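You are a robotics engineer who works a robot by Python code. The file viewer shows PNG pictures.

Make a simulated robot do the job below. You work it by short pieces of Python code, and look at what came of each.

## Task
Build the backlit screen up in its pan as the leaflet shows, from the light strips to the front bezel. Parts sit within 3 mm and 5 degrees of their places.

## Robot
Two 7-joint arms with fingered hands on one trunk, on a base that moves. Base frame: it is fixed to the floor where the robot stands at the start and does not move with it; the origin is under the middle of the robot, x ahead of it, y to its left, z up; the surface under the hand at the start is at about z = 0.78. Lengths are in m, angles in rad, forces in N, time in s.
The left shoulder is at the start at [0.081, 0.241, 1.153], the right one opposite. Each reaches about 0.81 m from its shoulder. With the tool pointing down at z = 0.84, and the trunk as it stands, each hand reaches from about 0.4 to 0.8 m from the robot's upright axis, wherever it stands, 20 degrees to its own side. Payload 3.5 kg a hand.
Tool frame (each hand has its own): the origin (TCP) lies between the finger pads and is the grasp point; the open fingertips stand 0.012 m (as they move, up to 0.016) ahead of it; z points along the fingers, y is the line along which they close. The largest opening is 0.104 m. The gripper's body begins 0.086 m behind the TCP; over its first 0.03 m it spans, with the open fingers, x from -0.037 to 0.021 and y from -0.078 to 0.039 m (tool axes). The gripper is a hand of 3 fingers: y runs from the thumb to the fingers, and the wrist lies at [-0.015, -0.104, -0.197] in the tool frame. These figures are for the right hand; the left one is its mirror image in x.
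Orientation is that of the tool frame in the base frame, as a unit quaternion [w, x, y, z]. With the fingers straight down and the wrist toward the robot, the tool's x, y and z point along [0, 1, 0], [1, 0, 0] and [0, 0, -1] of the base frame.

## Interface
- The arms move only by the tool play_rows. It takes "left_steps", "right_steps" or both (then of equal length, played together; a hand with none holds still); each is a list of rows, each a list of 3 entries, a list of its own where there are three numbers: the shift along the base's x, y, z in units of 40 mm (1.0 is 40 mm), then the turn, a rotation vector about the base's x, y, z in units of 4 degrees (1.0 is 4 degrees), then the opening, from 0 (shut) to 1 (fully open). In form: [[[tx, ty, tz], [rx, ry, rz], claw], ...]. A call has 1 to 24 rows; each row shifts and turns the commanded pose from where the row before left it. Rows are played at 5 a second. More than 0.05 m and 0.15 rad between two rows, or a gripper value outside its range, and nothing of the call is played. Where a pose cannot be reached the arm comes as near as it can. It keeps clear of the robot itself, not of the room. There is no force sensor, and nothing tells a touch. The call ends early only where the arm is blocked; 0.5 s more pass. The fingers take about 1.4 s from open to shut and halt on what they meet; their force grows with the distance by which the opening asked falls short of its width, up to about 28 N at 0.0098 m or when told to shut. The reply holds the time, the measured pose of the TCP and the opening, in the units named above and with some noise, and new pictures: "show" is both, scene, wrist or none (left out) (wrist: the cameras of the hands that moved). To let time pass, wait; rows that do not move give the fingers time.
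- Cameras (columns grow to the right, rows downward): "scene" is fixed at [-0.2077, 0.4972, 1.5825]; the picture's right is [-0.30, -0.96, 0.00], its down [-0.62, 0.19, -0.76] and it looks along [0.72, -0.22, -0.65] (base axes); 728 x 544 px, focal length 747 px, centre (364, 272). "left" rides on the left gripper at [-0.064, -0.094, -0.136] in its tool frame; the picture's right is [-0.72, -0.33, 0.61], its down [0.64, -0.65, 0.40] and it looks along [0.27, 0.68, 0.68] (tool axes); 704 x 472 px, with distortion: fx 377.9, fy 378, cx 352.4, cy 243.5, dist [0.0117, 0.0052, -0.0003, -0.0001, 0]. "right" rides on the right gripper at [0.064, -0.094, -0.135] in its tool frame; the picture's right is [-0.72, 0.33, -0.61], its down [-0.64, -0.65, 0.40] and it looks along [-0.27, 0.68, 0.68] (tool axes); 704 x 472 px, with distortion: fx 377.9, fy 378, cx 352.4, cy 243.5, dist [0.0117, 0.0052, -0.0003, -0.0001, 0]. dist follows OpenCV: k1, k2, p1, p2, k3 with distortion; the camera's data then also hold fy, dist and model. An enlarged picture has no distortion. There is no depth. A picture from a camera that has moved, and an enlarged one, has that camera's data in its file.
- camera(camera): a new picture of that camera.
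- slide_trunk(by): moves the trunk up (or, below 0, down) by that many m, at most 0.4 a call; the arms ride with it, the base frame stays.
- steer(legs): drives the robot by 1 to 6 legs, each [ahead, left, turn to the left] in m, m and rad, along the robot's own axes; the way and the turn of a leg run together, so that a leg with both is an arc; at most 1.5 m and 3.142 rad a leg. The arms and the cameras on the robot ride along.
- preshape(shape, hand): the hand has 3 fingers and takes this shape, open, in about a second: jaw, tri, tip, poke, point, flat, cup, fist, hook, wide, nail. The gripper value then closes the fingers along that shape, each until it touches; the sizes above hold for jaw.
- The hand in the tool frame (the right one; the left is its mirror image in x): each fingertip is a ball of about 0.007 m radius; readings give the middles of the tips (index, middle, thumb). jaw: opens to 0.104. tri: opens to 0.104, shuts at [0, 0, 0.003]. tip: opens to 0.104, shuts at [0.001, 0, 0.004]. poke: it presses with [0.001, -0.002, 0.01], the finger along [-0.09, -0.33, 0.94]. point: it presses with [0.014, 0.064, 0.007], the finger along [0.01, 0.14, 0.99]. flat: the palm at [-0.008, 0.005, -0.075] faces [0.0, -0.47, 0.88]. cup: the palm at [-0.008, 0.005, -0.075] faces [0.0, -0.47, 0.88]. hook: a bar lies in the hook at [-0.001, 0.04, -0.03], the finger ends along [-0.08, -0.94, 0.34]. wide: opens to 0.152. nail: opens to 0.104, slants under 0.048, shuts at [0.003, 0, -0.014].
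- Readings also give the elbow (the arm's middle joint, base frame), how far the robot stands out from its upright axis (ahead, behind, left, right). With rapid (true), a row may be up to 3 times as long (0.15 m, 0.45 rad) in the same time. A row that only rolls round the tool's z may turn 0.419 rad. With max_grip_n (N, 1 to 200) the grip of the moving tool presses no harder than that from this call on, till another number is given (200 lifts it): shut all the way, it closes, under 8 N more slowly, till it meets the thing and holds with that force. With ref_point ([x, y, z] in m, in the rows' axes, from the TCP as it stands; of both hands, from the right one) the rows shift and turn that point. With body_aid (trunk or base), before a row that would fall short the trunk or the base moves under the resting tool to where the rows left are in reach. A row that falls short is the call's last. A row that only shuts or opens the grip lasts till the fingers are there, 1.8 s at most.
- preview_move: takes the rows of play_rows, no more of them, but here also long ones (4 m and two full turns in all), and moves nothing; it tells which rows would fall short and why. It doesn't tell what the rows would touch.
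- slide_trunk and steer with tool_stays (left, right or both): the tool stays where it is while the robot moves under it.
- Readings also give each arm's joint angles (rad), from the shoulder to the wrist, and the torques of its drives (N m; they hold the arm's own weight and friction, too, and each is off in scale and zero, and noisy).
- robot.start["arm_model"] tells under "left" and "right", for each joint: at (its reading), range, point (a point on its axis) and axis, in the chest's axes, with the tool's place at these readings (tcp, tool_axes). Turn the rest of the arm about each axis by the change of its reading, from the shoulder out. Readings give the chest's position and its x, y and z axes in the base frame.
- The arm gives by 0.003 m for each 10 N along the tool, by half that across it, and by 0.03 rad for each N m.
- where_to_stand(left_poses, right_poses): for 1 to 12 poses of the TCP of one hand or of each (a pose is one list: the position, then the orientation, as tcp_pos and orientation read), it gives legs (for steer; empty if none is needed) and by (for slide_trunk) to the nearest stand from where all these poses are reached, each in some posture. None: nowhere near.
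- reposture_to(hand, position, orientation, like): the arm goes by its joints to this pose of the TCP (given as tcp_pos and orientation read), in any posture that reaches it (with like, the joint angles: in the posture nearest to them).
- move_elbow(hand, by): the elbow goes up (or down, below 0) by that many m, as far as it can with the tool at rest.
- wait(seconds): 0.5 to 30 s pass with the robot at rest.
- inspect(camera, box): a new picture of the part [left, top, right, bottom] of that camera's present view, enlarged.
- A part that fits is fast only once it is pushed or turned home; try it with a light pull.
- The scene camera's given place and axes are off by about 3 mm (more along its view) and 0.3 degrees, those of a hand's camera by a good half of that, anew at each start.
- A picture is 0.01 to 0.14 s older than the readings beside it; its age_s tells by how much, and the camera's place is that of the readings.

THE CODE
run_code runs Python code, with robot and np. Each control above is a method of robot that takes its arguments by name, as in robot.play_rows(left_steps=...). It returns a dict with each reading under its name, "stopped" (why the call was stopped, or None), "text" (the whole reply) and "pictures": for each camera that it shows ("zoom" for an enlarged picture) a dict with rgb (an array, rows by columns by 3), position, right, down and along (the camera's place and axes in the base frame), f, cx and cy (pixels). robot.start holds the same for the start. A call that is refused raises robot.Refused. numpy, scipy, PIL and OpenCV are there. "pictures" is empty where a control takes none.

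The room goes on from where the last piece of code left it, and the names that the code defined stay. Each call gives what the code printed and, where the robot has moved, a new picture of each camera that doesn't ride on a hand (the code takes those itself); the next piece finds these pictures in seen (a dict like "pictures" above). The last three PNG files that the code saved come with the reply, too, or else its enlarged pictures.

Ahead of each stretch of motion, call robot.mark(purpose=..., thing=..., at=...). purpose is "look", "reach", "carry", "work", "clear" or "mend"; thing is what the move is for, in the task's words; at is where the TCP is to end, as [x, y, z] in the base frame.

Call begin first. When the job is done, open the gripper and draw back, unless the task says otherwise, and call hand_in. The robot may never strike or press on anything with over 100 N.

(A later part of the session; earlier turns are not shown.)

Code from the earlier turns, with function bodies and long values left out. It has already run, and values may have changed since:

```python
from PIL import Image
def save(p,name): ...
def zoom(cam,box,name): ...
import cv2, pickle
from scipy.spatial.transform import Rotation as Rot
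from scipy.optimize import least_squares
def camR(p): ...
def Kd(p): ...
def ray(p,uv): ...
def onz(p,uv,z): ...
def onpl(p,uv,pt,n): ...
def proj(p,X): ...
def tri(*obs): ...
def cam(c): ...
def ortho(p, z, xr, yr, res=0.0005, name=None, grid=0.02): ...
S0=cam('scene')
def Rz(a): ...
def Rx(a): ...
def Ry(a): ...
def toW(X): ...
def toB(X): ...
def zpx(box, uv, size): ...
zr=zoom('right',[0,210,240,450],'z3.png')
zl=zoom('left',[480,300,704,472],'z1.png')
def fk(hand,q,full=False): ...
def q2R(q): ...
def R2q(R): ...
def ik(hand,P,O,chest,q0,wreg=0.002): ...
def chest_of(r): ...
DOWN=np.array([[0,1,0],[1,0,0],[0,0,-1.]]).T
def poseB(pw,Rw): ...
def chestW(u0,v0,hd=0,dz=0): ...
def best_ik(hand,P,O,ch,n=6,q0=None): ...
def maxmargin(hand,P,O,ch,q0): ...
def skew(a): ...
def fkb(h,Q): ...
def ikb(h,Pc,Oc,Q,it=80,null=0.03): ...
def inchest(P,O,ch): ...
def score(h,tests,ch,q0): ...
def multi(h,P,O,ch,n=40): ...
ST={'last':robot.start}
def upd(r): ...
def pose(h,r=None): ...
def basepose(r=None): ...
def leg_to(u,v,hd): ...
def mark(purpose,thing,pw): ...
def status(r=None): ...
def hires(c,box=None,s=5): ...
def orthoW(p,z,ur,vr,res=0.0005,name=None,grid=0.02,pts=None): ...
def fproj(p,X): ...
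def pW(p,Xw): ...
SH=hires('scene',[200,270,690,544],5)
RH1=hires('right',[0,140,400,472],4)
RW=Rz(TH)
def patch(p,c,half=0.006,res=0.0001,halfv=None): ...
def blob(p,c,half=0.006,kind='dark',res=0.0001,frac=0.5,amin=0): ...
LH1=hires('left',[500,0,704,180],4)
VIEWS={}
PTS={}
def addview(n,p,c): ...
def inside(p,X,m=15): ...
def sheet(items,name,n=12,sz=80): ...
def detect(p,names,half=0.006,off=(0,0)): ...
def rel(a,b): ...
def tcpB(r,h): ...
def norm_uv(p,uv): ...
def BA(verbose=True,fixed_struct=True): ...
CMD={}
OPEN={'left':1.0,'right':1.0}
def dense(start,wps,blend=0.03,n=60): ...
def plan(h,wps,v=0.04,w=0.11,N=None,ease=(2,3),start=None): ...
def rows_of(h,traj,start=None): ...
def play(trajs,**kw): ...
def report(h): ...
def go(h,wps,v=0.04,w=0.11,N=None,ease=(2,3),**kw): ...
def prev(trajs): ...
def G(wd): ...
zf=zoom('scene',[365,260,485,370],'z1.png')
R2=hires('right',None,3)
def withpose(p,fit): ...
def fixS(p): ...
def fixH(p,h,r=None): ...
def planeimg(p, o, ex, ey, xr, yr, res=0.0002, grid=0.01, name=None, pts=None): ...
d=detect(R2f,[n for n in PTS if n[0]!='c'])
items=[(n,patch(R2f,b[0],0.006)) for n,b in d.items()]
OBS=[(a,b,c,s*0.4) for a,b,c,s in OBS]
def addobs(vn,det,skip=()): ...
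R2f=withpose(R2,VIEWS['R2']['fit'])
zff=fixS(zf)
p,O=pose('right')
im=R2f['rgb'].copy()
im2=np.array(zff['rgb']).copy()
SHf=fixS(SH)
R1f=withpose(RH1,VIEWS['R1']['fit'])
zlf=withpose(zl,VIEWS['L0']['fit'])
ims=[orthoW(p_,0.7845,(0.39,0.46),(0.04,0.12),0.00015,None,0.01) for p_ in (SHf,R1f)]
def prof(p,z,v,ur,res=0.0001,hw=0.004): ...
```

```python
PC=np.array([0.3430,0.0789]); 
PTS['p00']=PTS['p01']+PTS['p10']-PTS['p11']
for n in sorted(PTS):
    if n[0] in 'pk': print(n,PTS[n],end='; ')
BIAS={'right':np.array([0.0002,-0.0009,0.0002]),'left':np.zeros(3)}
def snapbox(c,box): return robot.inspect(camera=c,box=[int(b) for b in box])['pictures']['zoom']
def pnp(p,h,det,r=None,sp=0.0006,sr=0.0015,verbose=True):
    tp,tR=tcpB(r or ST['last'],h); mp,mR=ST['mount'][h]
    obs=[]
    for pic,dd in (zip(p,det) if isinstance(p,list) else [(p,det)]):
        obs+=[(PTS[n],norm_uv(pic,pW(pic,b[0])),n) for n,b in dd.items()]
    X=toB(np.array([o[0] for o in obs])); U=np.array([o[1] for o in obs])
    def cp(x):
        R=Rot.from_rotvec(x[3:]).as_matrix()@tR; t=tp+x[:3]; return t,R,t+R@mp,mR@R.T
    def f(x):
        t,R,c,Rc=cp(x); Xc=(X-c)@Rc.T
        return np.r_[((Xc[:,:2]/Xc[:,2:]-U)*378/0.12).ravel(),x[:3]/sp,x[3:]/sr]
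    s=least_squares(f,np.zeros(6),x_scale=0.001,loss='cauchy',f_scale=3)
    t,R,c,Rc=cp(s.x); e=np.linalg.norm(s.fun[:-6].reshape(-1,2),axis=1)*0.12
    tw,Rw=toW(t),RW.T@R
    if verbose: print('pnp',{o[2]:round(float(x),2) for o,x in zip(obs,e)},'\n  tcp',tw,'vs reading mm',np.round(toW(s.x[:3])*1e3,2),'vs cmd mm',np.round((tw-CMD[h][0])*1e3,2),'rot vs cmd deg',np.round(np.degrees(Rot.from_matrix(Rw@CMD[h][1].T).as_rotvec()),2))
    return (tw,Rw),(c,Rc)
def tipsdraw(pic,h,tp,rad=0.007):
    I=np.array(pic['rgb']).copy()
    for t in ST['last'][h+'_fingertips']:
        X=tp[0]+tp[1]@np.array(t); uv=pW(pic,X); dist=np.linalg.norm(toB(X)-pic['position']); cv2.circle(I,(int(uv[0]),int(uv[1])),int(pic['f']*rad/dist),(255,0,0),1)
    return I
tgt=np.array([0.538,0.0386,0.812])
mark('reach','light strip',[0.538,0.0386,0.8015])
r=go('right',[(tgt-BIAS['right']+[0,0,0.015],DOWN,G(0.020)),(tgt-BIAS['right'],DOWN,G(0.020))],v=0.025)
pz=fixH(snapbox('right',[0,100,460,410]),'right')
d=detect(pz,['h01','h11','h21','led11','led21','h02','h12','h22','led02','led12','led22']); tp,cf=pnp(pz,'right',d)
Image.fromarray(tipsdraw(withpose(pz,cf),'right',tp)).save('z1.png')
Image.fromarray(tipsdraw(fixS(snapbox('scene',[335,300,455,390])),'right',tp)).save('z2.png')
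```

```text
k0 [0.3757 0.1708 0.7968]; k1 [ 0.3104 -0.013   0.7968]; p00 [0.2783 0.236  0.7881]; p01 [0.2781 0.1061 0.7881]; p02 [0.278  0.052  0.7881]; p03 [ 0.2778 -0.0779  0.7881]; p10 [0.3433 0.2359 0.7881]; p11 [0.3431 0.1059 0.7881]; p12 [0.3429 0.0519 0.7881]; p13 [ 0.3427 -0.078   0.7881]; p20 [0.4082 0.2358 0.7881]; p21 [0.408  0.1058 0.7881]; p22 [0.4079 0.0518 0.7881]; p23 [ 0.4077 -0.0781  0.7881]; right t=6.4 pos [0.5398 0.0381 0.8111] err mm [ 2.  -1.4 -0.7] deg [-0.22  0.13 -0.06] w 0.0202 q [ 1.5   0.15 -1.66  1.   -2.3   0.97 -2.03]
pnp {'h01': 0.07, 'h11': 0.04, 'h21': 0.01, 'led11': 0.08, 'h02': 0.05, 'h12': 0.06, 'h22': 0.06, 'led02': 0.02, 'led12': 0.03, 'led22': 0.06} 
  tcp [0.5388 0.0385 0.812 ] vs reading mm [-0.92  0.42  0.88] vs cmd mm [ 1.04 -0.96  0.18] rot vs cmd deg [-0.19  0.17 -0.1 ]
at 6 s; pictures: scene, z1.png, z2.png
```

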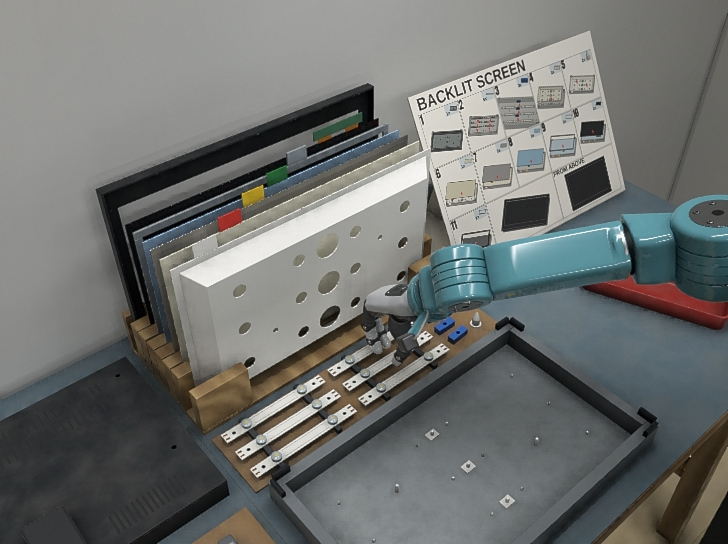

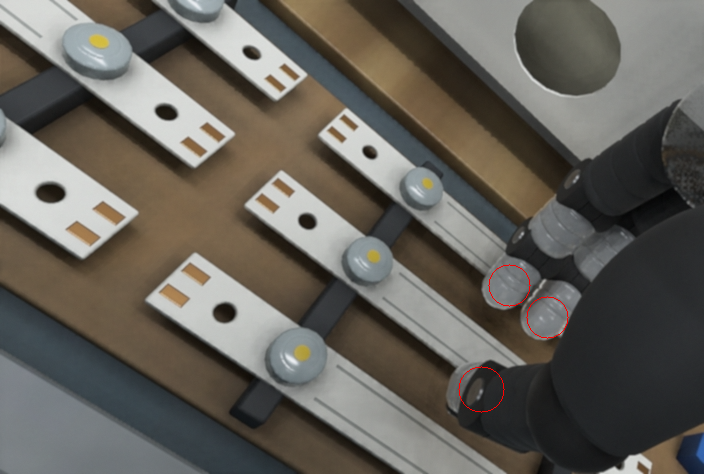

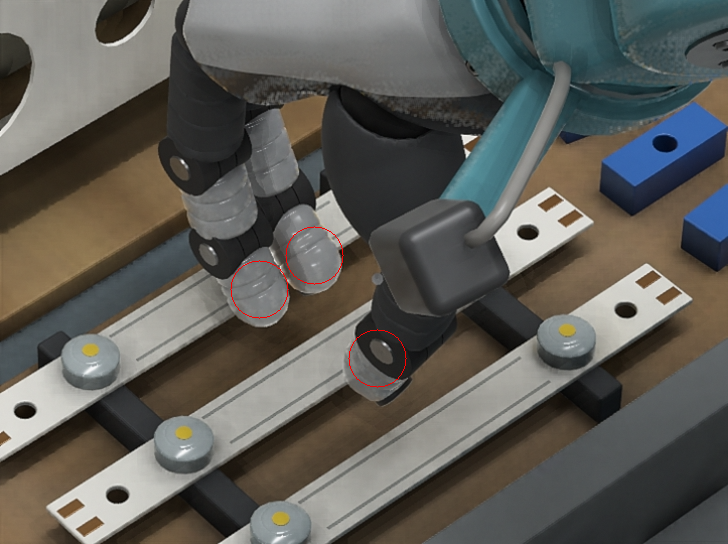

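```python
a=withpose(snapbox('right',[250,250,400,390]),cf); b=fixS(snapbox('scene',[365,330,425,375]))
Image.fromarray(tipsdraw(a,'right',tp)).save('z1.png'); Image.fromarray(tipsdraw(b,'right',tp)).save('z2.png')
pzf=withpose(pz,cf); sz_=fixS(snapbox('scene',[335,300,455,390]))
for nm,u1,u2 in [('index',(506,286),(259,297)),('mid',(545,316),(313,264))]:
    X,r=tri((pzf,u1),(sz_,u2)); print(nm,tp[1].T@(toW(X)-tp[0]),r)
print(ST['last']['right_fingertips'])
```

```text
index [0.0061 0.0176 0.0065] [0.0003 0.0003]
mid [-0.0092  0.0156  0.0036] [0.0007 0.0007]
[[0.006, 0.0173, 0.0043], [-0.011, 0.0168, 0.0038], [-0.0002, -0.0175, 0.0039]]
at 6 s; pictures: z1.png, z2.png
```

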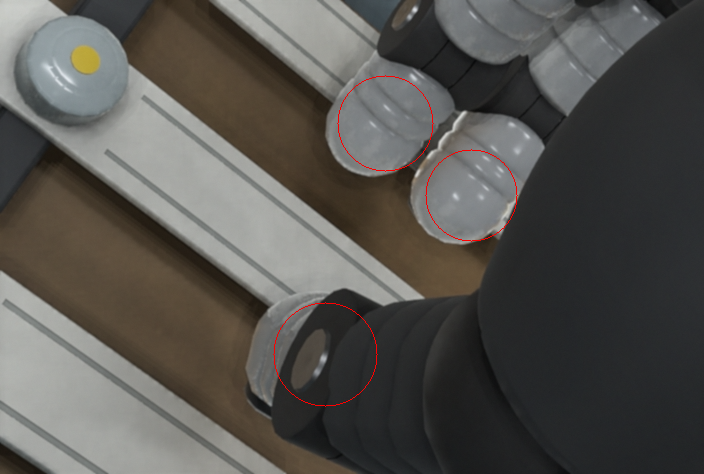

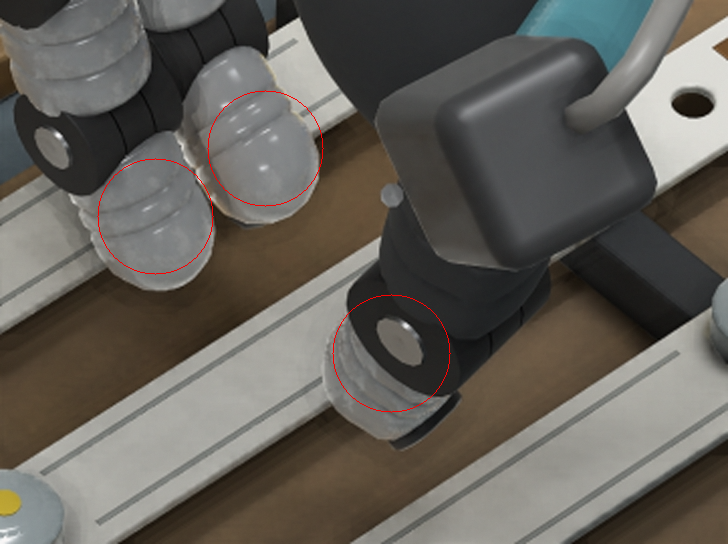

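```python
BIAS['right']=tp[0]-CMD['right'][0]
tgt=np.array([0.538,0.0386,0.8015])-BIAS['right']
tr=plan('right',[(tgt,DOWN,G(0.020))],N=3,ease=(0,2))
tr+= [(tgt,DOWN,G(0.020)),(tgt,DOWN,0.0)]
r=play({'right':tr},max_grip_n=10)
print(r['right_fingertips'],r['right_joint torques'])
pz=fixH(snapbox('right',[0,100,460,410]),'right')
d=detect(pz,['h01','h11','h21','led11','led21','h02','h22','led02','led22']); tp,cf=pnp(pz,'right',d)
pzf=withpose(pz,cf)
print({n:np.round((b[0]-PTS[n])*1e3,2) for n,b in detect(pzf,['h12','led12']).items()})
Image.fromarray(tipsdraw(pzf,'right',tp)).save('z1.png')
sz_=fixS(snapbox('scene',[335,305,455,395]))
print({n:np.round((b[0]-PTS[n])*1e3,2) for n,b in detect(sz_,['h12','led12','h13','h02','h03']).items()})
Image.fromarray(tipsdraw(sz_,'right',tp)).save('z2.png')
```

```text
right t=8.2 pos [0.5383 0.0388 0.8016] err mm [ 1.3 -0.8  0.3] deg [-0.13  0.19 -0.06] w 0.0112 q [ 1.48  0.14 -1.66  0.98 -2.31  0.96 -2.02]
[[0.0066, 0.0101, 0.0044], [-0.0108, 0.0116, 0.0046], [0.0, -0.0138, 0.0033]] [14.98, -0.29, 4.3, 0.87, -0.26, -0.08, 0.0]
pnp {'h01': 0.25, 'h11': 0.15, 'h21': 0.15, 'h02': 1.77, 'h22': 0.05, 'led02': 1.39, 'led22': 0.12} 
  tcp [0.538  0.0393 0.8023] vs reading mm [-0.29  0.54  0.74] vs cmd mm [ 1.03 -0.26  1.02] rot vs cmd deg [-0.04  0.56  0.09]
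{'h12': array([-3.1 , -0.08,  0.  ]), 'led12': array([-3.09, -0.09,  0.  ])}
{'h12': array([-3.25,  0.1 ,  0.  ]), 'led12': array([-3.34,  0.05,  0.  ]), 'h03': array([-0.41,  0.08,  0.  ])}
at 8 s; pictures: scene, z1.png, z2.png
```

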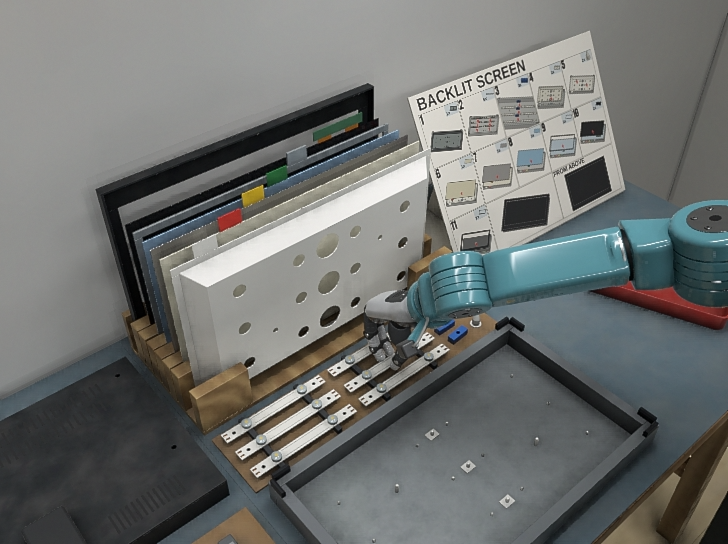

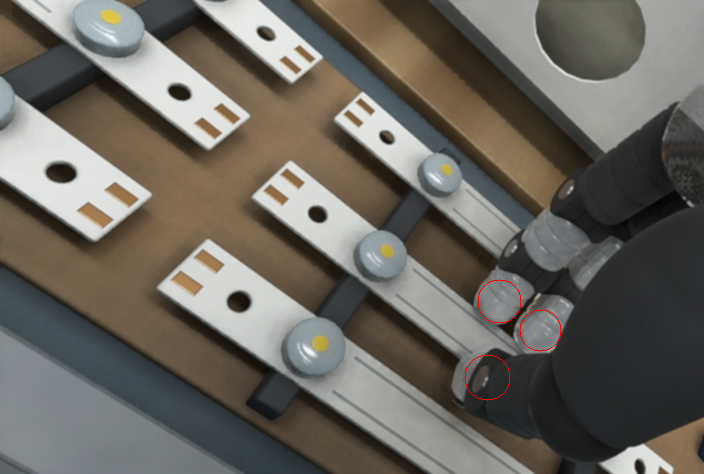

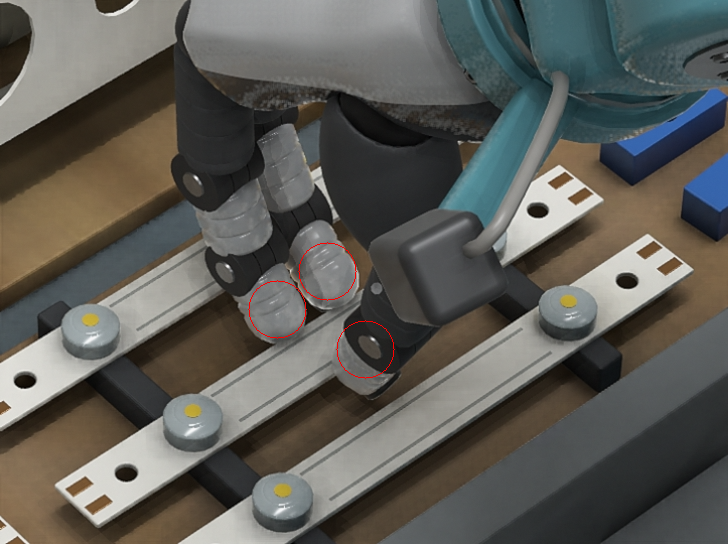

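```python
a=withpose(snapbox('right',[250,250,400,390]),cf); b=fixS(snapbox('scene',[365,335,425,380]))
Image.fromarray(tipsdraw(a,'right',tp)).save('z1.png'); Image.fromarray(tipsdraw(b,'right',tp)).save('z2.png')
def pads(p,c,half=0.005):
    im=patch(p,c,half,0.0001).astype(np.float32); g=cv2.GaussianBlur(im[...,0]-im[...,2],(0,0),1.5)
    m=(g>0.5*(np.median(g)+np.percentile(g,99))).astype(np.uint8); n,lab,st,cen=cv2.connectedComponentsWithStats(m)
    c0=np.array(m.shape)/2; ok=[i for i in range(1,n) if 600<st[i][4]<3000]
    if not ok: return None
    i=min(ok,key=lambda i:np.linalg.norm(cen[i]-c0)); return np.array([c[0]+half-cen[i][1]*1e-4,c[1]+half-cen[i][0]*1e-4,c[2]]),st[i][4]
for nm,c in [('padF',[0.5385,0.1145,0.7943]),('padN',[0.531,0.1145,0.7943]),('refF',[0.5755,0.1145,0.7943]),('refN',[0.5683,0.1145,0.7943])]:
    x,y=pads(pzf,c),pads(sz_,c); print(nm,x,y, toW(tri((pzf,pW(pzf,x[0])),(sz_,pW(sz_,y[0])))[0]) if x and y else None)
print(blob(sz_,[0.5345,-0.0264,0.7943]),blob(sz_,[0.5345,0.1036,0.7943]))
orthoW(sz_,0.7943,(0.485,0.59),(-0.05,0.13),0.0002,'o1.png',0.01);
```

```text
padF (array([0.5387, 0.1146, 0.7943]), np.int32(1397)) (array([0.5385, 0.1145, 0.7943]), np.int32(1670)) [0.5384 0.1146 0.7945]
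padN (array([0.5316, 0.1146, 0.7943]), np.int32(1435)) (array([0.5315, 0.1145, 0.7943]), np.int32(1692)) [0.5315 0.1146 0.7945]
refF (array([0.5758, 0.1146, 0.7943]), np.int32(1340)) None None
refN (array([0.5688, 0.1146, 0.7943]), np.int32(1338)) (array([0.5684, 0.1126, 0.7943]), np.int32(658)) [0.5662 0.1143 0.7974]
(array([ 0.5343, -0.0263,  0.7943]), np.float64(0.005165339742933211)) (array([0.5347, 0.1037, 0.7943]), np.float64(0.005114558284601313))
at 8 s; pictures: z1.png, z2.png, o1.png
```

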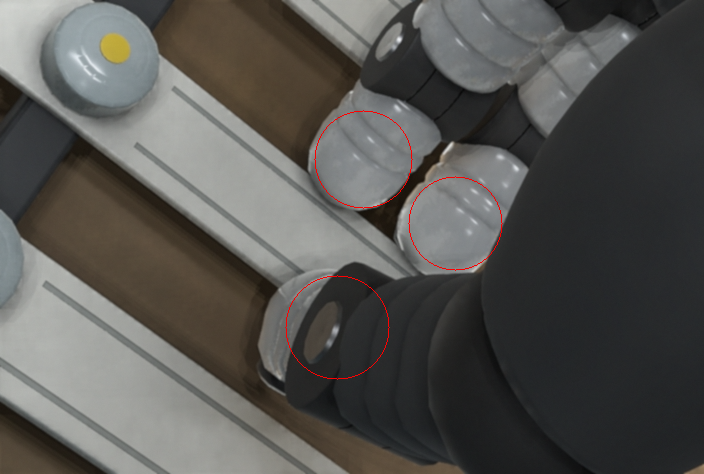

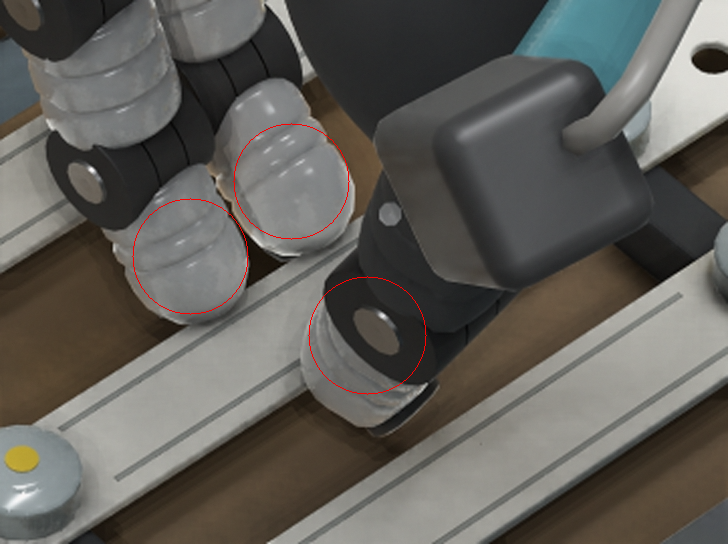

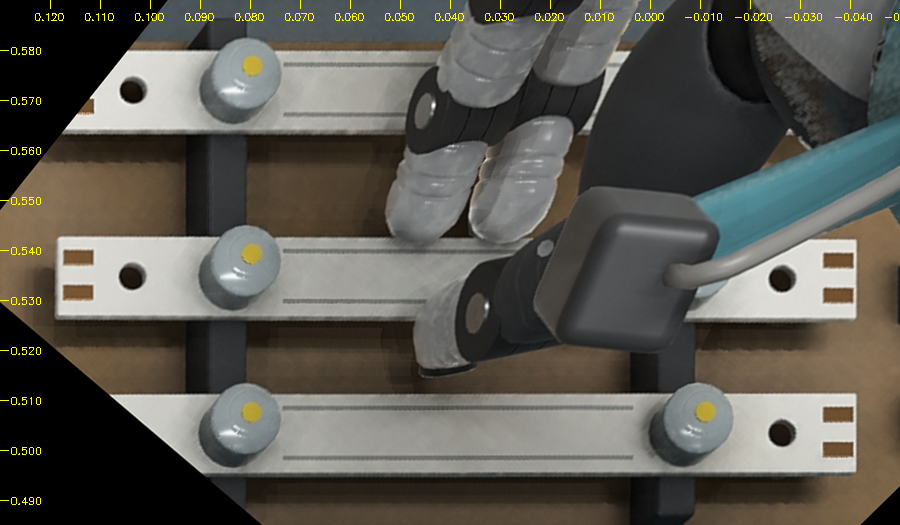

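```python
mark('carry','light strip',[0.411,-0.013,0.797])
p0=CMD['right'][0].copy()
r=go('right',[(p0+[0,0,0.035],DOWN,0)],v=0.012,ease=(2,1))
print(r['right_fingertips'])
pz=fixH(snapbox('right',[0,100,460,410]),'right')
save(pz,'z1.png'); sz_=fixS(snapbox('scene',[335,295,455,385])); save(sz_,'z2.png')
```

```text
right t=9.7 pos [0.5393 0.039  0.8355] err mm [ 2.3 -0.6 -0.8] deg [-0.13  0.19 -0.06] w 0.0077 q [ 1.54  0.17 -1.65  1.06 -2.27  1.02 -2.03]
[[0.0058, 0.0061, 0.0019], [-0.0111, 0.0092, 0.0042], [0.0, -0.0085, 0.0005]]
at 10 s; pictures: scene, z1.png, z2.png
```

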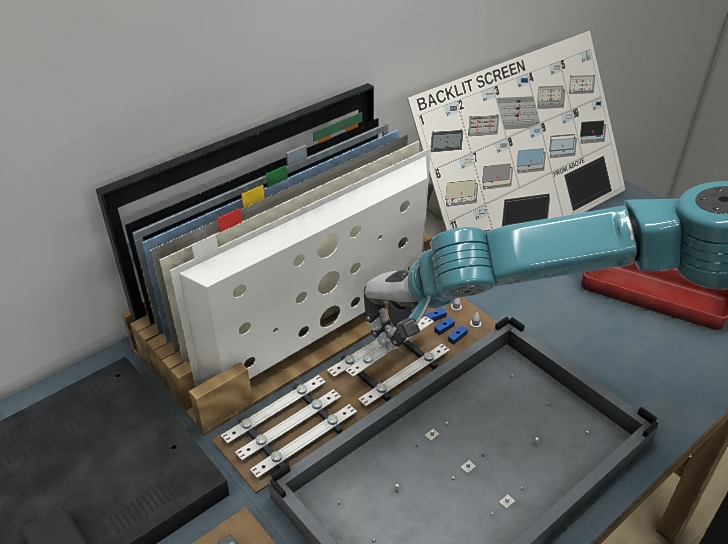

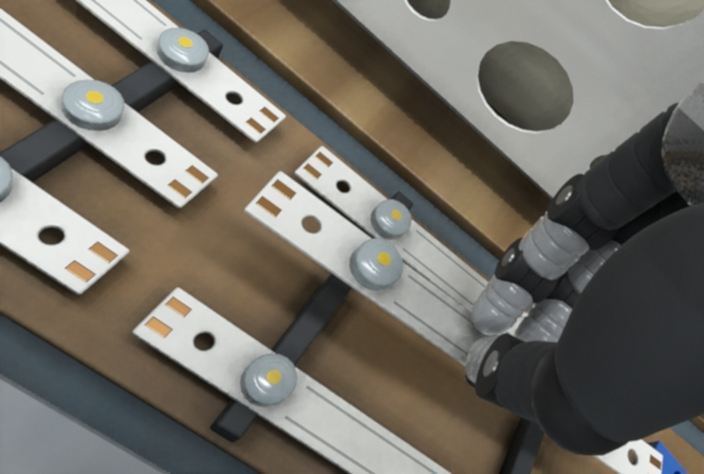

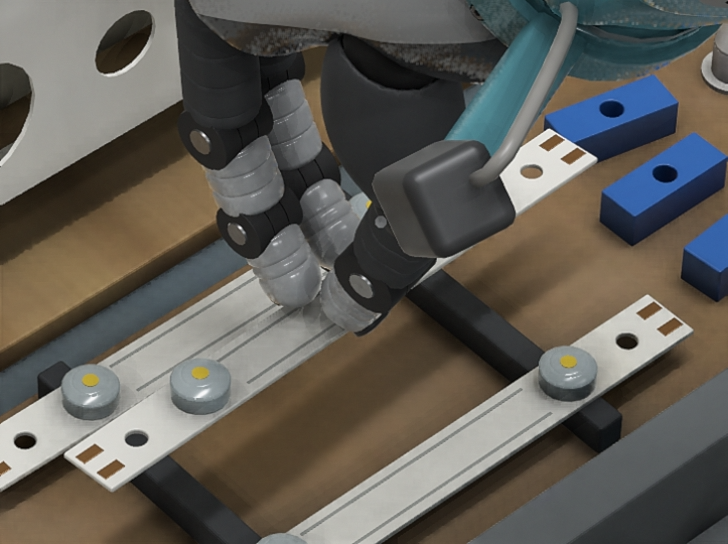

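```python
def lpatch(p,pose_,c,hx,hy,res=0.0001):
    # patch in a part's plane: rows = -x (local), cols = -y (local)
    t,R=pose_; xs=np.arange(c[0]+hx,c[0]-hx,-res); ys=np.arange(c[1]+hy,c[1]-hy,-res)
    Xg,Yg=np.meshgrid(xs,ys,indexing='ij'); P=t+np.stack([Xg.ravel(),Yg.ravel(),np.full(Xg.size,c[2])],1)@R.T
    uv=fproj(p,toB(P)).reshape(len(xs),len(ys),2).astype(np.float32)
    return cv2.remap(np.ascontiguousarray(np.asarray(p['rgb']).astype(np.uint8)),uv[...,0],uv[...,1],cv2.INTER_CUBIC)
def cblob(im,kind,area,tol=0.45):
    im=im.astype(np.float32)
    if kind=='pad': g=(im[...,0]-im[...,2])*(im[...,0]-im[...,1]>0.25*(im[...,0]-im[...,2])); g=cv2.GaussianBlur(im[...,0]-im[...,2],(0,0),1.5)
    elif kind=='led': g=cv2.GaussianBlur((im[...,0]+im[...,1])/2-im[...,2],(0,0),1.5)
    elif kind=='hole': g=-cv2.GaussianBlur(im.mean(2),(0,0),1.5)
    lo=np.percentile(g,25); hi=np.percentile(g,96)
    if hi-lo<20: return None
    m=(g>0.5*(lo+hi)).astype(np.uint8); n,lab,st,cen=cv2.connectedComponentsWithStats(m)
    c0=np.array(m.shape[::-1])/2; out=[]
    for i in range(1,n):
        x,y,w,h,a=st[i]
        if x==0 or y==0 or x+w>=m.shape[1] or y+h>=m.shape[0] or a<0.3*area: continue
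        cnt=max(cv2.findContours((lab==i).astype(np.uint8),cv2.RETR_EXTERNAL,cv2.CHAIN_APPROX_NONE)[0],key=len); M=cv2.moments(cv2.convexHull(cnt))
        if abs(M['m00']/area-1)<tol: out.append(np.array([M['m10']/M['m00'],M['m01']/M['m00']]))
    return min(out,key=lambda c:np.linalg.norm(c-c0)) if out else None
SF={}
for sg,nm in ((1,'L'),(-1,'R')):
    SF['hole'+nm]=(np.array([0,sg*0.065,0.]),'hole',1950); SF['led'+nm]=(np.array([0,sg*0.045,0.0068]),'led',1100)
    SF['padF'+nm]=(np.array([0.0035,sg*0.076,0.0001]),'pad',1600); SF['padN'+nm]=(np.array([-0.0035,sg*0.076,0.0001]),'pad',1600)
def strip_obs(p,ps,half=0.006,skip=()):
    ob=[]
    for n,(c,kind,area) in SF.items():
        if n in skip or not inside(p,ps[0]+ps[1]@c,8): continue
        b=cblob(lpatch(p,ps,c,half,half),kind,area,0.3)
        if b is None: continue
        loc=np.array([c[0]+half-b[1]*1e-4,c[1]+half-b[0]*1e-4,c[2]])
        ob.append((p,n,c,pW(p,ps[0]+ps[1]@loc),0.00015 if kind=='hole' else 0.00005,None))
    return ob
def line_obs(p,ps,half=0.0018):
    ob=[]
    for t in (0.005,-0.005):
        for s in (0.031,0.025,0.019,-0.019,-0.025,-0.031):
            c=np.array([t,s,0.])
            if not inside(p,ps[0]+ps[1]@c,8): continue
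            g=lpatch(p,ps,c,half,0.002).astype(float).mean((1,2)); k=int(np.argmin(g[4:-4]))+4
            if k<7 or k>len(g)-8: continue
            l,r_=g[k-7],g[k+7]; bg=(l+r_)/2
            if min(l,r_)-g[k]<0.1*bg or abs(l-r_)>0.08*bg or bg<90: continue
            w=np.maximum(bg-g[k-6:k+7]-0.2*(bg-g[k]),0); kk=(w*np.arange(k-6,k+7)).sum()/w.sum()
            ob.append((p,'ln%+.0f%+.0f'%(t*1e3,s*1e3),c,pW(p,ps[0]+ps[1]@np.array([t+half-kk*1e-4,s,0])),0.00005,np.array([1.,0,0])))
    return ob
def fit_pose(ob,ps,sp=0.003,sr=0.08,verbose=True):
    rays=[ray(o[0],o[3]) for o in ob]; rays=[(toW(a),toW(b)) for a,b in rays]
    def P(x): return ps[0]+x[:3],Rot.from_rotvec(x[3:]).as_matrix()@ps[1]
    def rs(x):
        t,R=P(x); out=[]
        for o,(a,b) in zip(ob,rays):
            al=R.T@(a-t); bl=R.T@b; hit=al+bl*(o[2][2]-al[2])/bl[2]; e=hit-o[2]
            out.append(e[:2]/o[4] if o[5] is None else np.array([e@o[5]/o[4]]))
        return out
    s=least_squares(lambda x:np.concatenate(rs(x)+[x[:3]/sp,x[3:]/sr]),np.zeros(6),x_scale=0.001,loss='soft_l1',f_scale=2)
    if verbose: print({o[1]:round(float(np.linalg.norm(e)*o[4]*1e3),2) for o,e in zip(ob,rs(s.x))})
    return P(s.x)
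def fit_strip(pics,ps,skip={},verbose=True):
    for it in range(3):
        ob=[]
        for i,p in enumerate(pics):
            ob+=strip_obs(p,ps,skip=skip.get(i,()))
            if it>0: ob+=line_obs(p,ps)
        if it==0: ob=[o for o in ob if not o[1].startswith('pad')] if sum(not o[1].startswith('pad') for o in ob)>=3 else ob
        ps=fit_pose(ob,ps,verbose=verbose and it==2)
    if verbose: print('strip',ps[0],'deg',np.round(np.degrees(Rot.from_matrix(ps[1]).as_rotvec()),2))
    return ps
def rv(R): return np.round(np.degrees(Rot.from_matrix(R).as_rotvec()),2)
d=detect(pz,['h01','h11','h21','led11','led21','h22','led22']); tp,cf=pnp(pz,'right',d); pzf=withpose(pz,cf)
X,_=tri((pzf,(384,259)),(sz_,(200,373))); Xh,_2=tri((pzf,(311,224)),(sz_,(136,438))); print(toW(X),toW(Xh),_,_2)
hr=toW(onz(sz_,(531,171),Xh[2])); print(hr)
dv=toW(Xh)-hr; ps=((toW(Xh)+hr)/2,Rz(np.arctan2(-dv[0],dv[1])))
ps=fit_strip([pzf,sz_],ps)
print('in hand',tp[1].T@(ps[0]-tp[0]))
Image.fromarray(np.vstack([lpatch(p_,ps,[0,0,0],0.015,0.09,0.00015) for p_ in (pzf,sz_)])).save('o1.png')
a=withpose(snapbox('right',[250,250,400,390]),cf); b=fixS(snapbox('scene',[365,322,425,367]))
Image.fromarray(tipsdraw(a,'right',tp)).save('z1.png'); Image.fromarray(tipsdraw(b,'right',tp)).save('z2.png')
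```

```text
pnp {'h01': 0.05, 'h11': 0.07, 'h21': 0.05, 'led11': 0.08, 'led21': 0.03, 'h22': 0.07, 'led22': 0.02} 
  tcp [0.5383 0.0393 0.8367] vs reading mm [-0.99  0.31  1.2 ] vs cmd mm [ 1.31 -0.26  0.38] rot vs cmd deg [-0.13  0.18 -0.04]
[0.5334 0.0826 0.8343] [0.5316 0.103  0.8287] [0.0001 0.0001] [0. 0.]
[ 0.5359 -0.0234  0.8287]
{'holeL': 0.36, 'ledL': 0.21, 'padFL': 0.14, 'padNL': 0.1, 'holeR': 0.23, 'padFR': 0.02, 'ln+5+31': 0.01, 'ln+5+25': 0.02, 'ln+5+19': 0.01, 'ln-5+31': 0.06, 'ln-5+25': 0.07, 'ln-5+19': 0.05, 'padNR': 0.04}
strip [0.5354 0.0381 0.8266] deg [1.85 3.31 3.31]
in hand [-0.0012 -0.0028  0.0101]
at 10 s; pictures: o1.png, z1.png, z2.png
```

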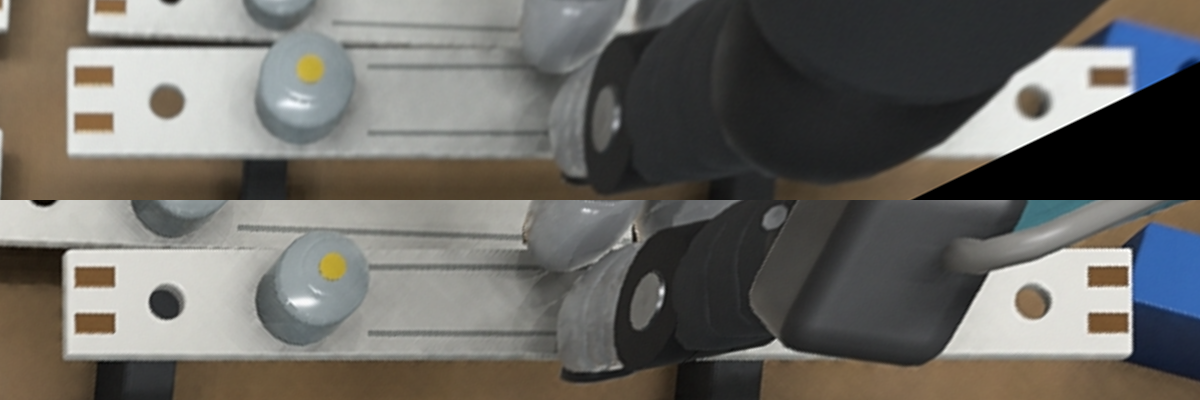

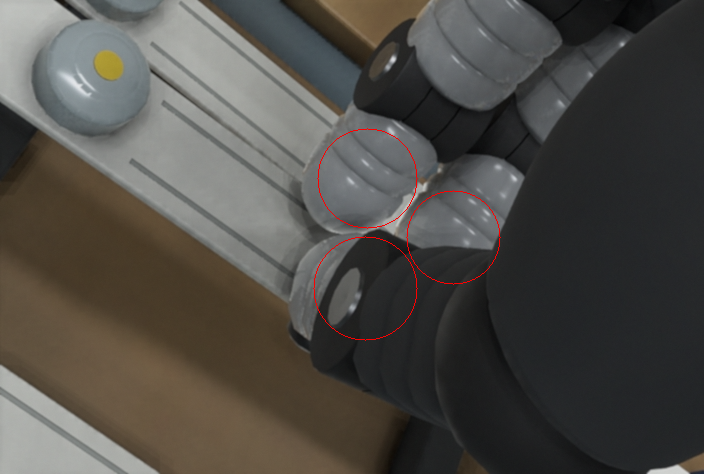

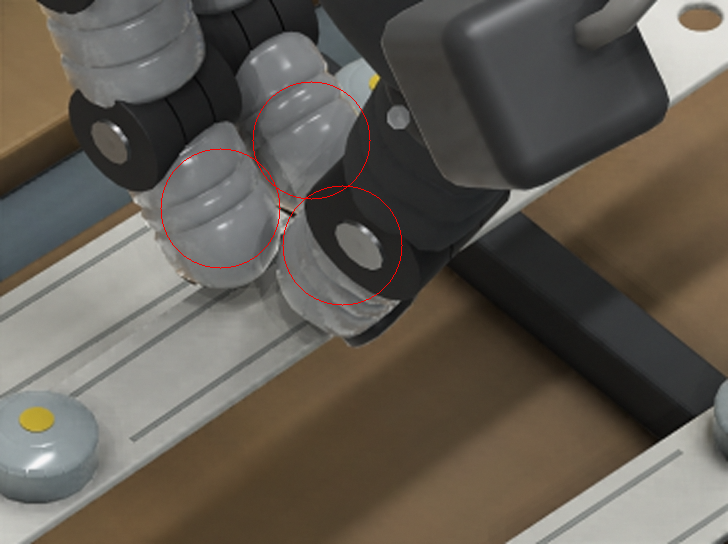

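```python
FLOOR=0.7835; PINTOP=0.7881
def slot(i,side):
    a,b=(PTS['p%d2'%i],PTS['p%d3'%i]) if side=='R' else (PTS['p%d0'%i],PTS['p%d1'%i])
    dv=a-b; return (a+b)/2,Rz(np.arctan2(-dv[0],dv[1]))
def move_for(h,ps,tgt):
    # commanded pose that takes the held part from ps to tgt
    dR=tgt[1]@ps[1].T; tcp=TP[h][0]
    newtcp=tgt[0]+dR@(tcp-ps[0])
    return CMD[h][0]+(newtcp-tcp), dR@CMD[h][1]
TP={'right':tp}
c,Rs_=slot(2,'R'); tgt=(np.array([c[0],c[1],PINTOP+0.0016+0.004]),Rs_)
pc,Rc=move_for('right',ps,tgt); pc=pc+[0.0008,0,0]*np.array(1); print(pc,rv(Rc@DOWN.T))
r=go('right',[([pc[0]+0.004,pc[1],0.842],Rc,0,0.02),(pc,Rc,0)],v=0.025,ease=(2,3))
print(r['right_fingertips'])
pz=fixH(snapbox('right',[0,100,460,410]),'right'); save(pz,'z1.png')
uv=pW(fixS(S0),tgt[0]); print(uv); sz_=fixS(snapbox('scene',[uv[0]-75,uv[1]-56,uv[0]+75,uv[1]+56])); save(sz_,'z2.png')
```

```text
[ 0.4097 -0.0115  0.8036] [-1.85 -3.31 -3.39]
right t=12.1 pos [ 0.4119 -0.0113  0.802 ] err mm [ 2.2  0.2 -1.6] deg [-0.09  0.24 -0.04] w 0.0077 q [ 1.47  0.51 -1.77  1.8  -2.62  1.3  -1.54]
[[0.0058, 0.0061, 0.0019], [-0.0111, 0.0092, 0.0042], [-0.0009, -0.0086, 0.0012]]
[480.8972 395.2154]
at 12 s; pictures: scene, z1.png, z2.png
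```

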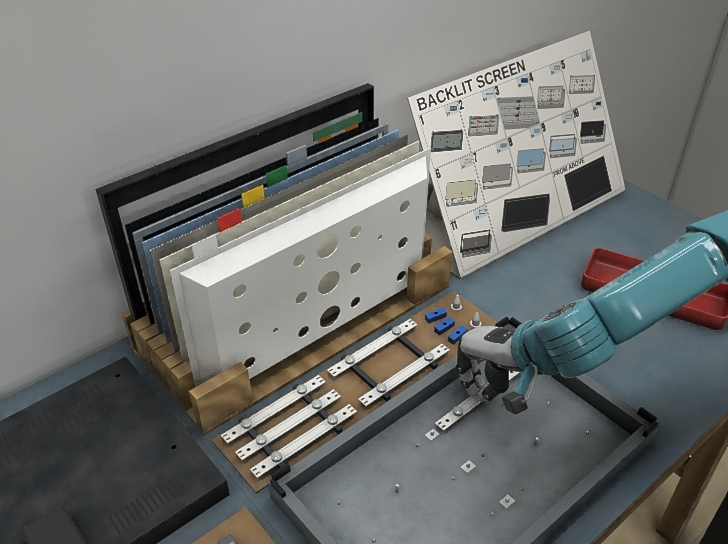

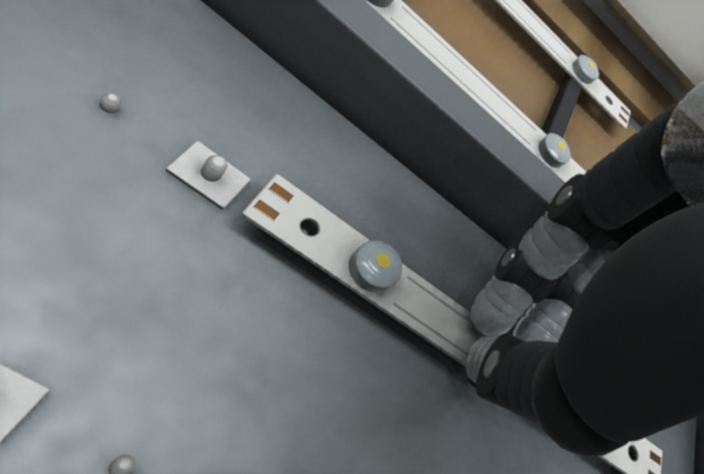

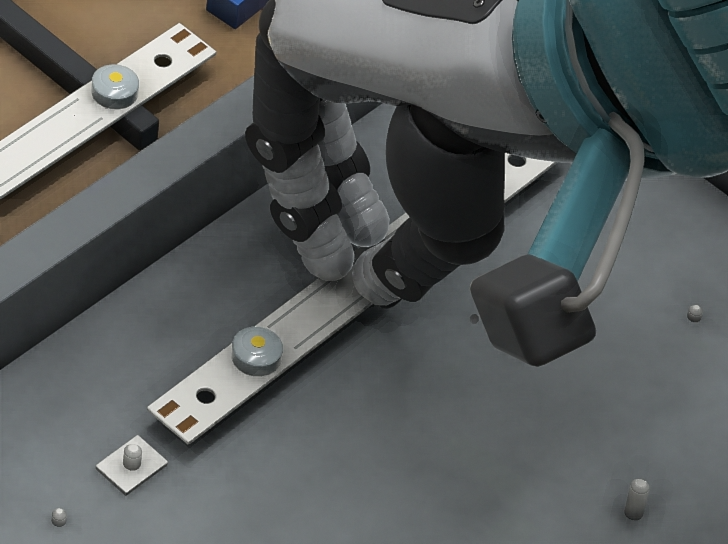

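```python
def padcenter(p,c):
    im=patch(p,c,0.012,0.0001).astype(np.float32).mean(2); im=cv2.GaussianBlur(im,(0,0),1.2)
    def edge(g,lo,hi,sign):
        gr=sign*np.gradient(g); k=lo+int(np.argmax(gr[lo:hi])); w=np.maximum(gr[k-4:k+5]-0.4*gr[k],0); return (w*np.arange(k-4,k+5)).sum()/w.sum(),gr[k]
    es=[]
    for cols in ((55,70),(170,185)):
        g=im[:,cols[0]:cols[1]].mean(1); a,b=edge(g,35,85,1),edge(g,155,205,-1)
        if abs(b[0]-a[0]-120)<6: es.append((a[0]+b[0])/2)
    fs=[]
    for rows in ((72,84),(156,168)):
        g=im[rows[0]:rows[1]].mean(0); a,b=edge(g,15,65,1),edge(g,175,225,-1)
        if abs(b[0]-a[0]-160)<6: fs.append((a[0]+b[0])/2)
    if not es or not fs: return None
    return np.array([c[0]+0.012-np.mean(es)*1e-4,c[1]+0.012-np.mean(fs)*1e-4,c[2]]),0.014
for i in range(3): PTS['q%d'%i]=(PTS['p%d1'%i]+PTS['p%d2'%i])/2*[1,1,0]+[0,0,0.7851]
def detect(p,names,half=0.006,off=(0,0)):
    out={}
    for n in names:
        X=PTS[n]+np.array([off[0],off[1],0])
        if not inside(p,X): continue
        if n[0]=='q':
            b=padcenter(p,X) if all(inside(p,X+[a_,b_,0],2) for a_ in (-.007,.007) for b_ in (-.009,.009)) else None
        else:
            kind='dark' if n[0]=='h' else 'yellow' if n[0]=='l' else 'bright'
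            b=blob(p,X,half,kind,frac=0.5 if kind!='bright' else 0.7)
            if b is not None and ((kind=='dark' and abs(b[1]-0.005)>0.0005) or (kind=='yellow' and abs(b[1]-0.00372)>0.0004)): b=None
        if b is not None: out[n]=b
    return out
for i in range(3):
    a,b=padcenter(SHf,PTS['q%d'%i]),padcenter(R1f,PTS['q%d'%i]); print(i,PTS['q%d'%i],a,b)
pz2=fixH(snapbox('right',[0,230,360,472]),'right')
nm=['p21','p11','p12','q2','q1','h22','led22','led02','k1','p02']
d1=detect(pz,nm); d2=detect(pz2,nm)
sheet([(n,patch(pz,b[0],0.006)) for n,b in d1.items()]+[(n,patch(pz2,b[0],0.006)) for n,b in d2.items()],'o1.png',10,120)
for dd in (d1,d2): print({n:np.round((b[0]-PTS[n])[:2]*1e3,2) for n,b in dd.items()})
```

```text
code36:5: RuntimeWarning: invalid value encountered in scalar divide
  gr=sign*np.gradient(g); k=lo+int(np.argmax(gr[lo:hi])); w=np.maximum(gr[k-4:k+5]-0.4*gr[k],0); return (w*np.arange(k-4,k+5)).sum()/w.sum(),gr[k]
0 [0.278  0.079  0.7851] (array([0.2782, 0.0788, 0.7851]), 0.014) None
1 [0.343  0.0789 0.7851] (array([0.3432, 0.0787, 0.7851]), 0.014) (array([0.343 , 0.0788, 0.7851]), 0.014)
2 [0.408  0.0788 0.7851] (array([0.4082, 0.0785, 0.7851]), 0.014) (array([0.4081, 0.0787, 0.7851]), 0.014)
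{'p21': array([0.22, 0.14]), 'q2': array([0.5 , 0.43])}
{'p12': array([0.75, 0.56])}
at 12 s; pictures: o1.png
```

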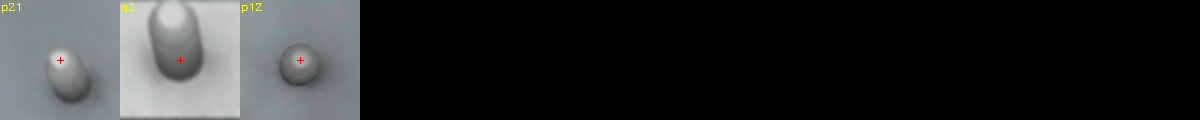

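```python
import warnings; warnings.filterwarnings('ignore')
for i in range(3): PTS['q%d'%i][2]=0.7854
FLOOR=0.7838
def locate(h,pics,names,verbose=True):
    pics=[fixH(p,h) for p in pics]
    for it in range(2):
        dets=[detect(p,names) for p in pics]
        tp,cf=pnp(pics,h,dets,verbose=verbose and it==1); pics=[withpose(p,cf) for p in pics]
    TP[h]=tp; return tp,pics
def pinerr(ps,i,side):
    names=('p%d2'%i,'p%d3'%i) if side=='R' else ('p%d0'%i,'p%d1'%i)
    for n,s_ in zip(names,(0.065,-0.065)):
        X=ps[0]+ps[1]@np.array([0,s_,0]); e=X-PTS[n]
        print('  hole over',n,'du,dv mm',np.round(e[:2]*1e3,2),'underside over pin top mm',round((e[2]-0.0016)*1e3,2),'over floor',round((X[2]-0.0016-FLOOR)*1e3,2))
tp,pics=locate('right',[pz,pz2],nm)
ps=fit_strip([pics[0],sz_],tgt); pinerr(ps,2,'R'); print('in hand',tp[1].T@(ps[0]-tp[0]))
ps1=fit_strip([pics[0]],ps); pinerr(ps1,2,'R')
print({n:np.round((b[0]-PTS[n])[:2]*1e3,2) for n,b in detect(sz_,['p21','q2','p13','k1']).items()})
```

```text
pnp {'p21': 0.08, 'q2': 0.08, 'p12': 0.01} 
  tcp [ 0.4109 -0.0118  0.8029] vs reading mm [-0.93 -0.51  0.92] vs cmd mm [ 1.29 -0.3  -0.64] rot vs cmd deg [-0.04  0.24 -0.05]
{'holeL': 0.1, 'ledL': 0.07, 'padFL': 0.05, 'padNL': 0.09, 'holeR': 0.26, 'padFR': 0.12, 'ln+5+31': 0.04, 'ln+5+25': 0.04, 'ln+5+19': 0.06, 'ln-5+31': 0.09, 'ln-5+25': 0.08, 'ln-5+19': 0.08}
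strip [ 0.4088 -0.0133  0.7926] deg [0.16 0.28 1.02]
  hole over p22 du,dv mm [-0.27 -0.09] underside over pin top mm 3.1 over floor 7.37
  hole over p23 du,dv mm [ 2.22 -0.1 ] underside over pin top mm 2.74 over floor 7.0
in hand [-0.0012 -0.0026  0.0102]
{'holeL': 0.12, 'ledL': 0.09, 'padFL': 0.05, 'padNL': 0.04, 'holeR': 0.18, 'padFR': 0.05, 'ln+5+31': 0.01, 'ln+5+25': 0.02, 'ln+5+19': 0.02, 'ln-5+31': 0.07, 'ln-5+25': 0.07, 'ln-5+19': 0.06}
strip [ 0.4088 -0.0133  0.7925] deg [0.08 0.24 0.93]
  hole over p22 du,dv mm [-0.16 -0.09] underside over pin top mm 2.92 over floor 7.18
  hole over p23 du,dv mm [ 2.15 -0.1 ] underside over pin top mm 2.73 over floor 6.99
{'p21': array([0.05, 0.01]), 'q2': array([ 0.1, -0.1]), 'p13': array([ 0.07, -0.01]), 'k1': array([-0.09, -0.  ])}
at 12 s; pictures: none, as the robot has not moved
```

```python
def strip_to(h,ps,i,side,zunder,N=2,**kw):
    c,Rs_=slot(i,side); tgt=(np.array([c[0],c[1],zunder+0.0016]),Rs_)
    pc,Rc=move_for(h,ps,tgt); r=go(h,[(pc,Rc,OPEN[h])],N=N,ease=(0,1),**kw); return tgt
def see_strip(h,guess,i,side,names,scene=True,verbose=True):
    boxes=([0,100,460,410],[0,230,360,472]) if h=='right' else ([244,100,704,410],[344,230,704,472])
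    tp,pics=locate(h,[snapbox(h,b) for b in boxes],names,verbose)
    use=[pics[0]]
    if scene:
        uv=pW(fixS(S0),guess[0]); uv=np.clip(uv,[75,56],[728-75,544-56]); s_=fixS(snapbox('scene',[uv[0]-75,uv[1]-56,uv[0]+75,uv[1]+56])); use.append(s_); save(s_,'z2.png')
    save(pics[0],'z1.png')
    ps=fit_strip(use,guess,verbose=verbose); pinerr(ps,i,side); print('in hand',tp[1].T@(ps[0]-tp[0]),rv(tp[1].T@ps[1]@DOWN), ST['last'][h+'_fingertips'])
    return ps
tgt=strip_to('right',ps,2,'R',PINTOP+0.0007)
ps=see_strip('right',tgt,2,'R',nm)
```

```text
right t=13.0 pos [ 0.41   -0.0121  0.8003] err mm [ 1.4 -0.6 -1.1] deg [-0.31 -0.15  0.07] w 0.0077 q [ 1.46  0.5  -1.77  1.8  -2.64  1.32 -1.52]
pnp {'p21': 0.14, 'q2': 0.14, 'p12': 0.03} 
  tcp [ 0.4096 -0.0125  0.8013] vs reading mm [-0.47 -0.38  1.03] vs cmd mm [ 0.91 -1.   -0.04] rot vs cmd deg [-0.23 -0.13  0.1 ]
{'holeL': 0.06, 'ledL': 0.1, 'padFL': 0.09, 'padNL': 0.06, 'holeR': 0.26, 'padFR': 0.12, 'ln+5+31': 0.01, 'ln+5+25': 0.01, 'ln+5+19': 0.02, 'ln-5+31': 0.06, 'ln-5+25': 0.05, 'ln-5+19': 0.04}
strip [ 0.4075 -0.0139  0.791 ] deg [-0.18 -0.24  0.1 ]
  hole over p22 du,dv mm [-0.57 -0.7 ] underside over pin top mm 1.17 over floor 5.43
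  hole over p23 du,dv mm [-0.15 -0.72] underside over pin top mm 1.57 over floor 5.83
in hand [-0.0012 -0.0027  0.0102] [ 3.48  2.1  -4.49] [[0.0058, 0.0061, 0.0019], [-0.0111, 0.0092, 0.0042], [-0.0009, -0.0086, 0.0012]]
at 13 s; pictures: scene, z2.png, z1.png
```

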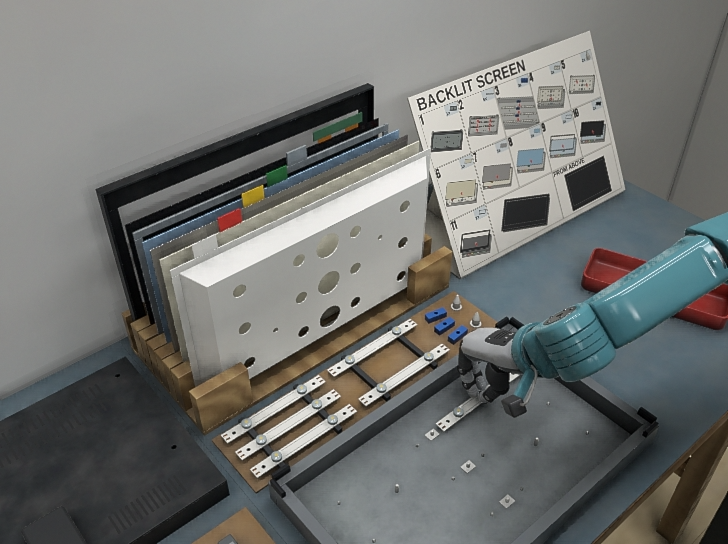

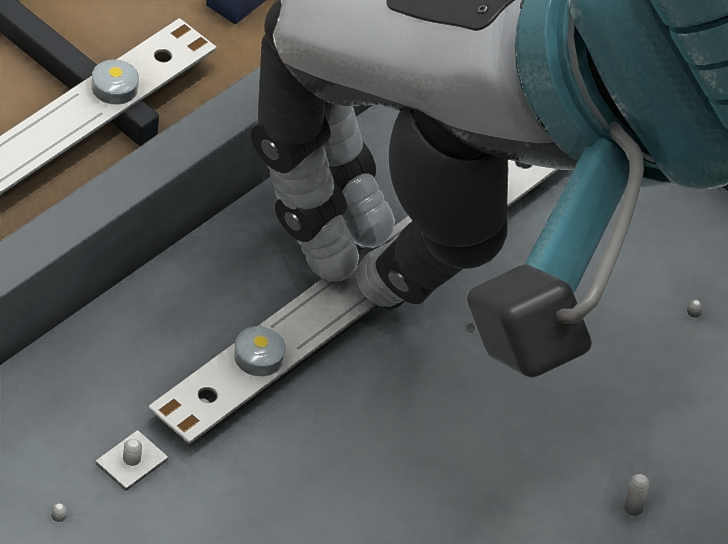

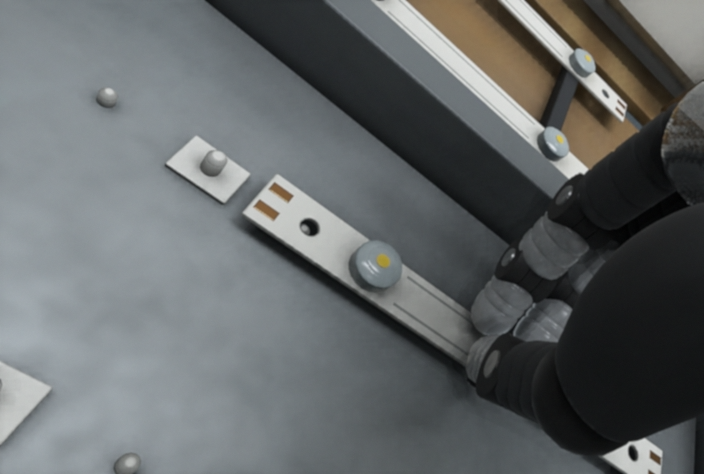

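```python
tgt=strip_to('right',ps,2,'R',FLOOR+0.0012,N=3)
ps=see_strip('right',tgt,2,'R',nm)
```

```text
right t=13.8 pos [ 0.4106 -0.0113  0.7958] err mm [ 1.5 -0.5 -1.1] deg [-0.05  0.01  0.26] w 0.0077 q [ 1.46  0.5  -1.77  1.79 -2.63  1.31 -1.52]
pnp {'p21': 0.12, 'q2': 0.12, 'p12': 0.03} 
  tcp [ 0.4101 -0.0118  0.797 ] vs reading mm [-0.44 -0.48  1.22] vs cmd mm [ 1.08 -1.01  0.08] rot vs cmd deg [0.02 0.02 0.28]
{'holeL': 0.06, 'ledL': 0.02, 'padFL': 0.05, 'padNL': 0.05, 'padFR': 0.09, 'ln+5+31': 0.01, 'ln+5+25': 0.02, 'ln+5+19': 0.14, 'ln-5+31': 0.15, 'ln-5+25': 0.04, 'ln-5+19': 0.02}
strip [ 0.4079 -0.0132  0.7868] deg [0.32 0.25 0.14]
  hole over p22 du,dv mm [-0.16  0.  ] underside over pin top mm -2.49 over floor 1.78
  hole over p23 du,dv mm [ 0.34 -0.02] underside over pin top mm -3.22 over floor 1.04
in hand [-0.0012 -0.0027  0.0101] [ 3.57  2.17 -4.53] [[0.0058, 0.0061, 0.0019], [-0.0111, 0.0092, 0.0042], [-0.0009, -0.0086, 0.0012]]
at 14 s; pictures: scene, z2.png, z1.png
```

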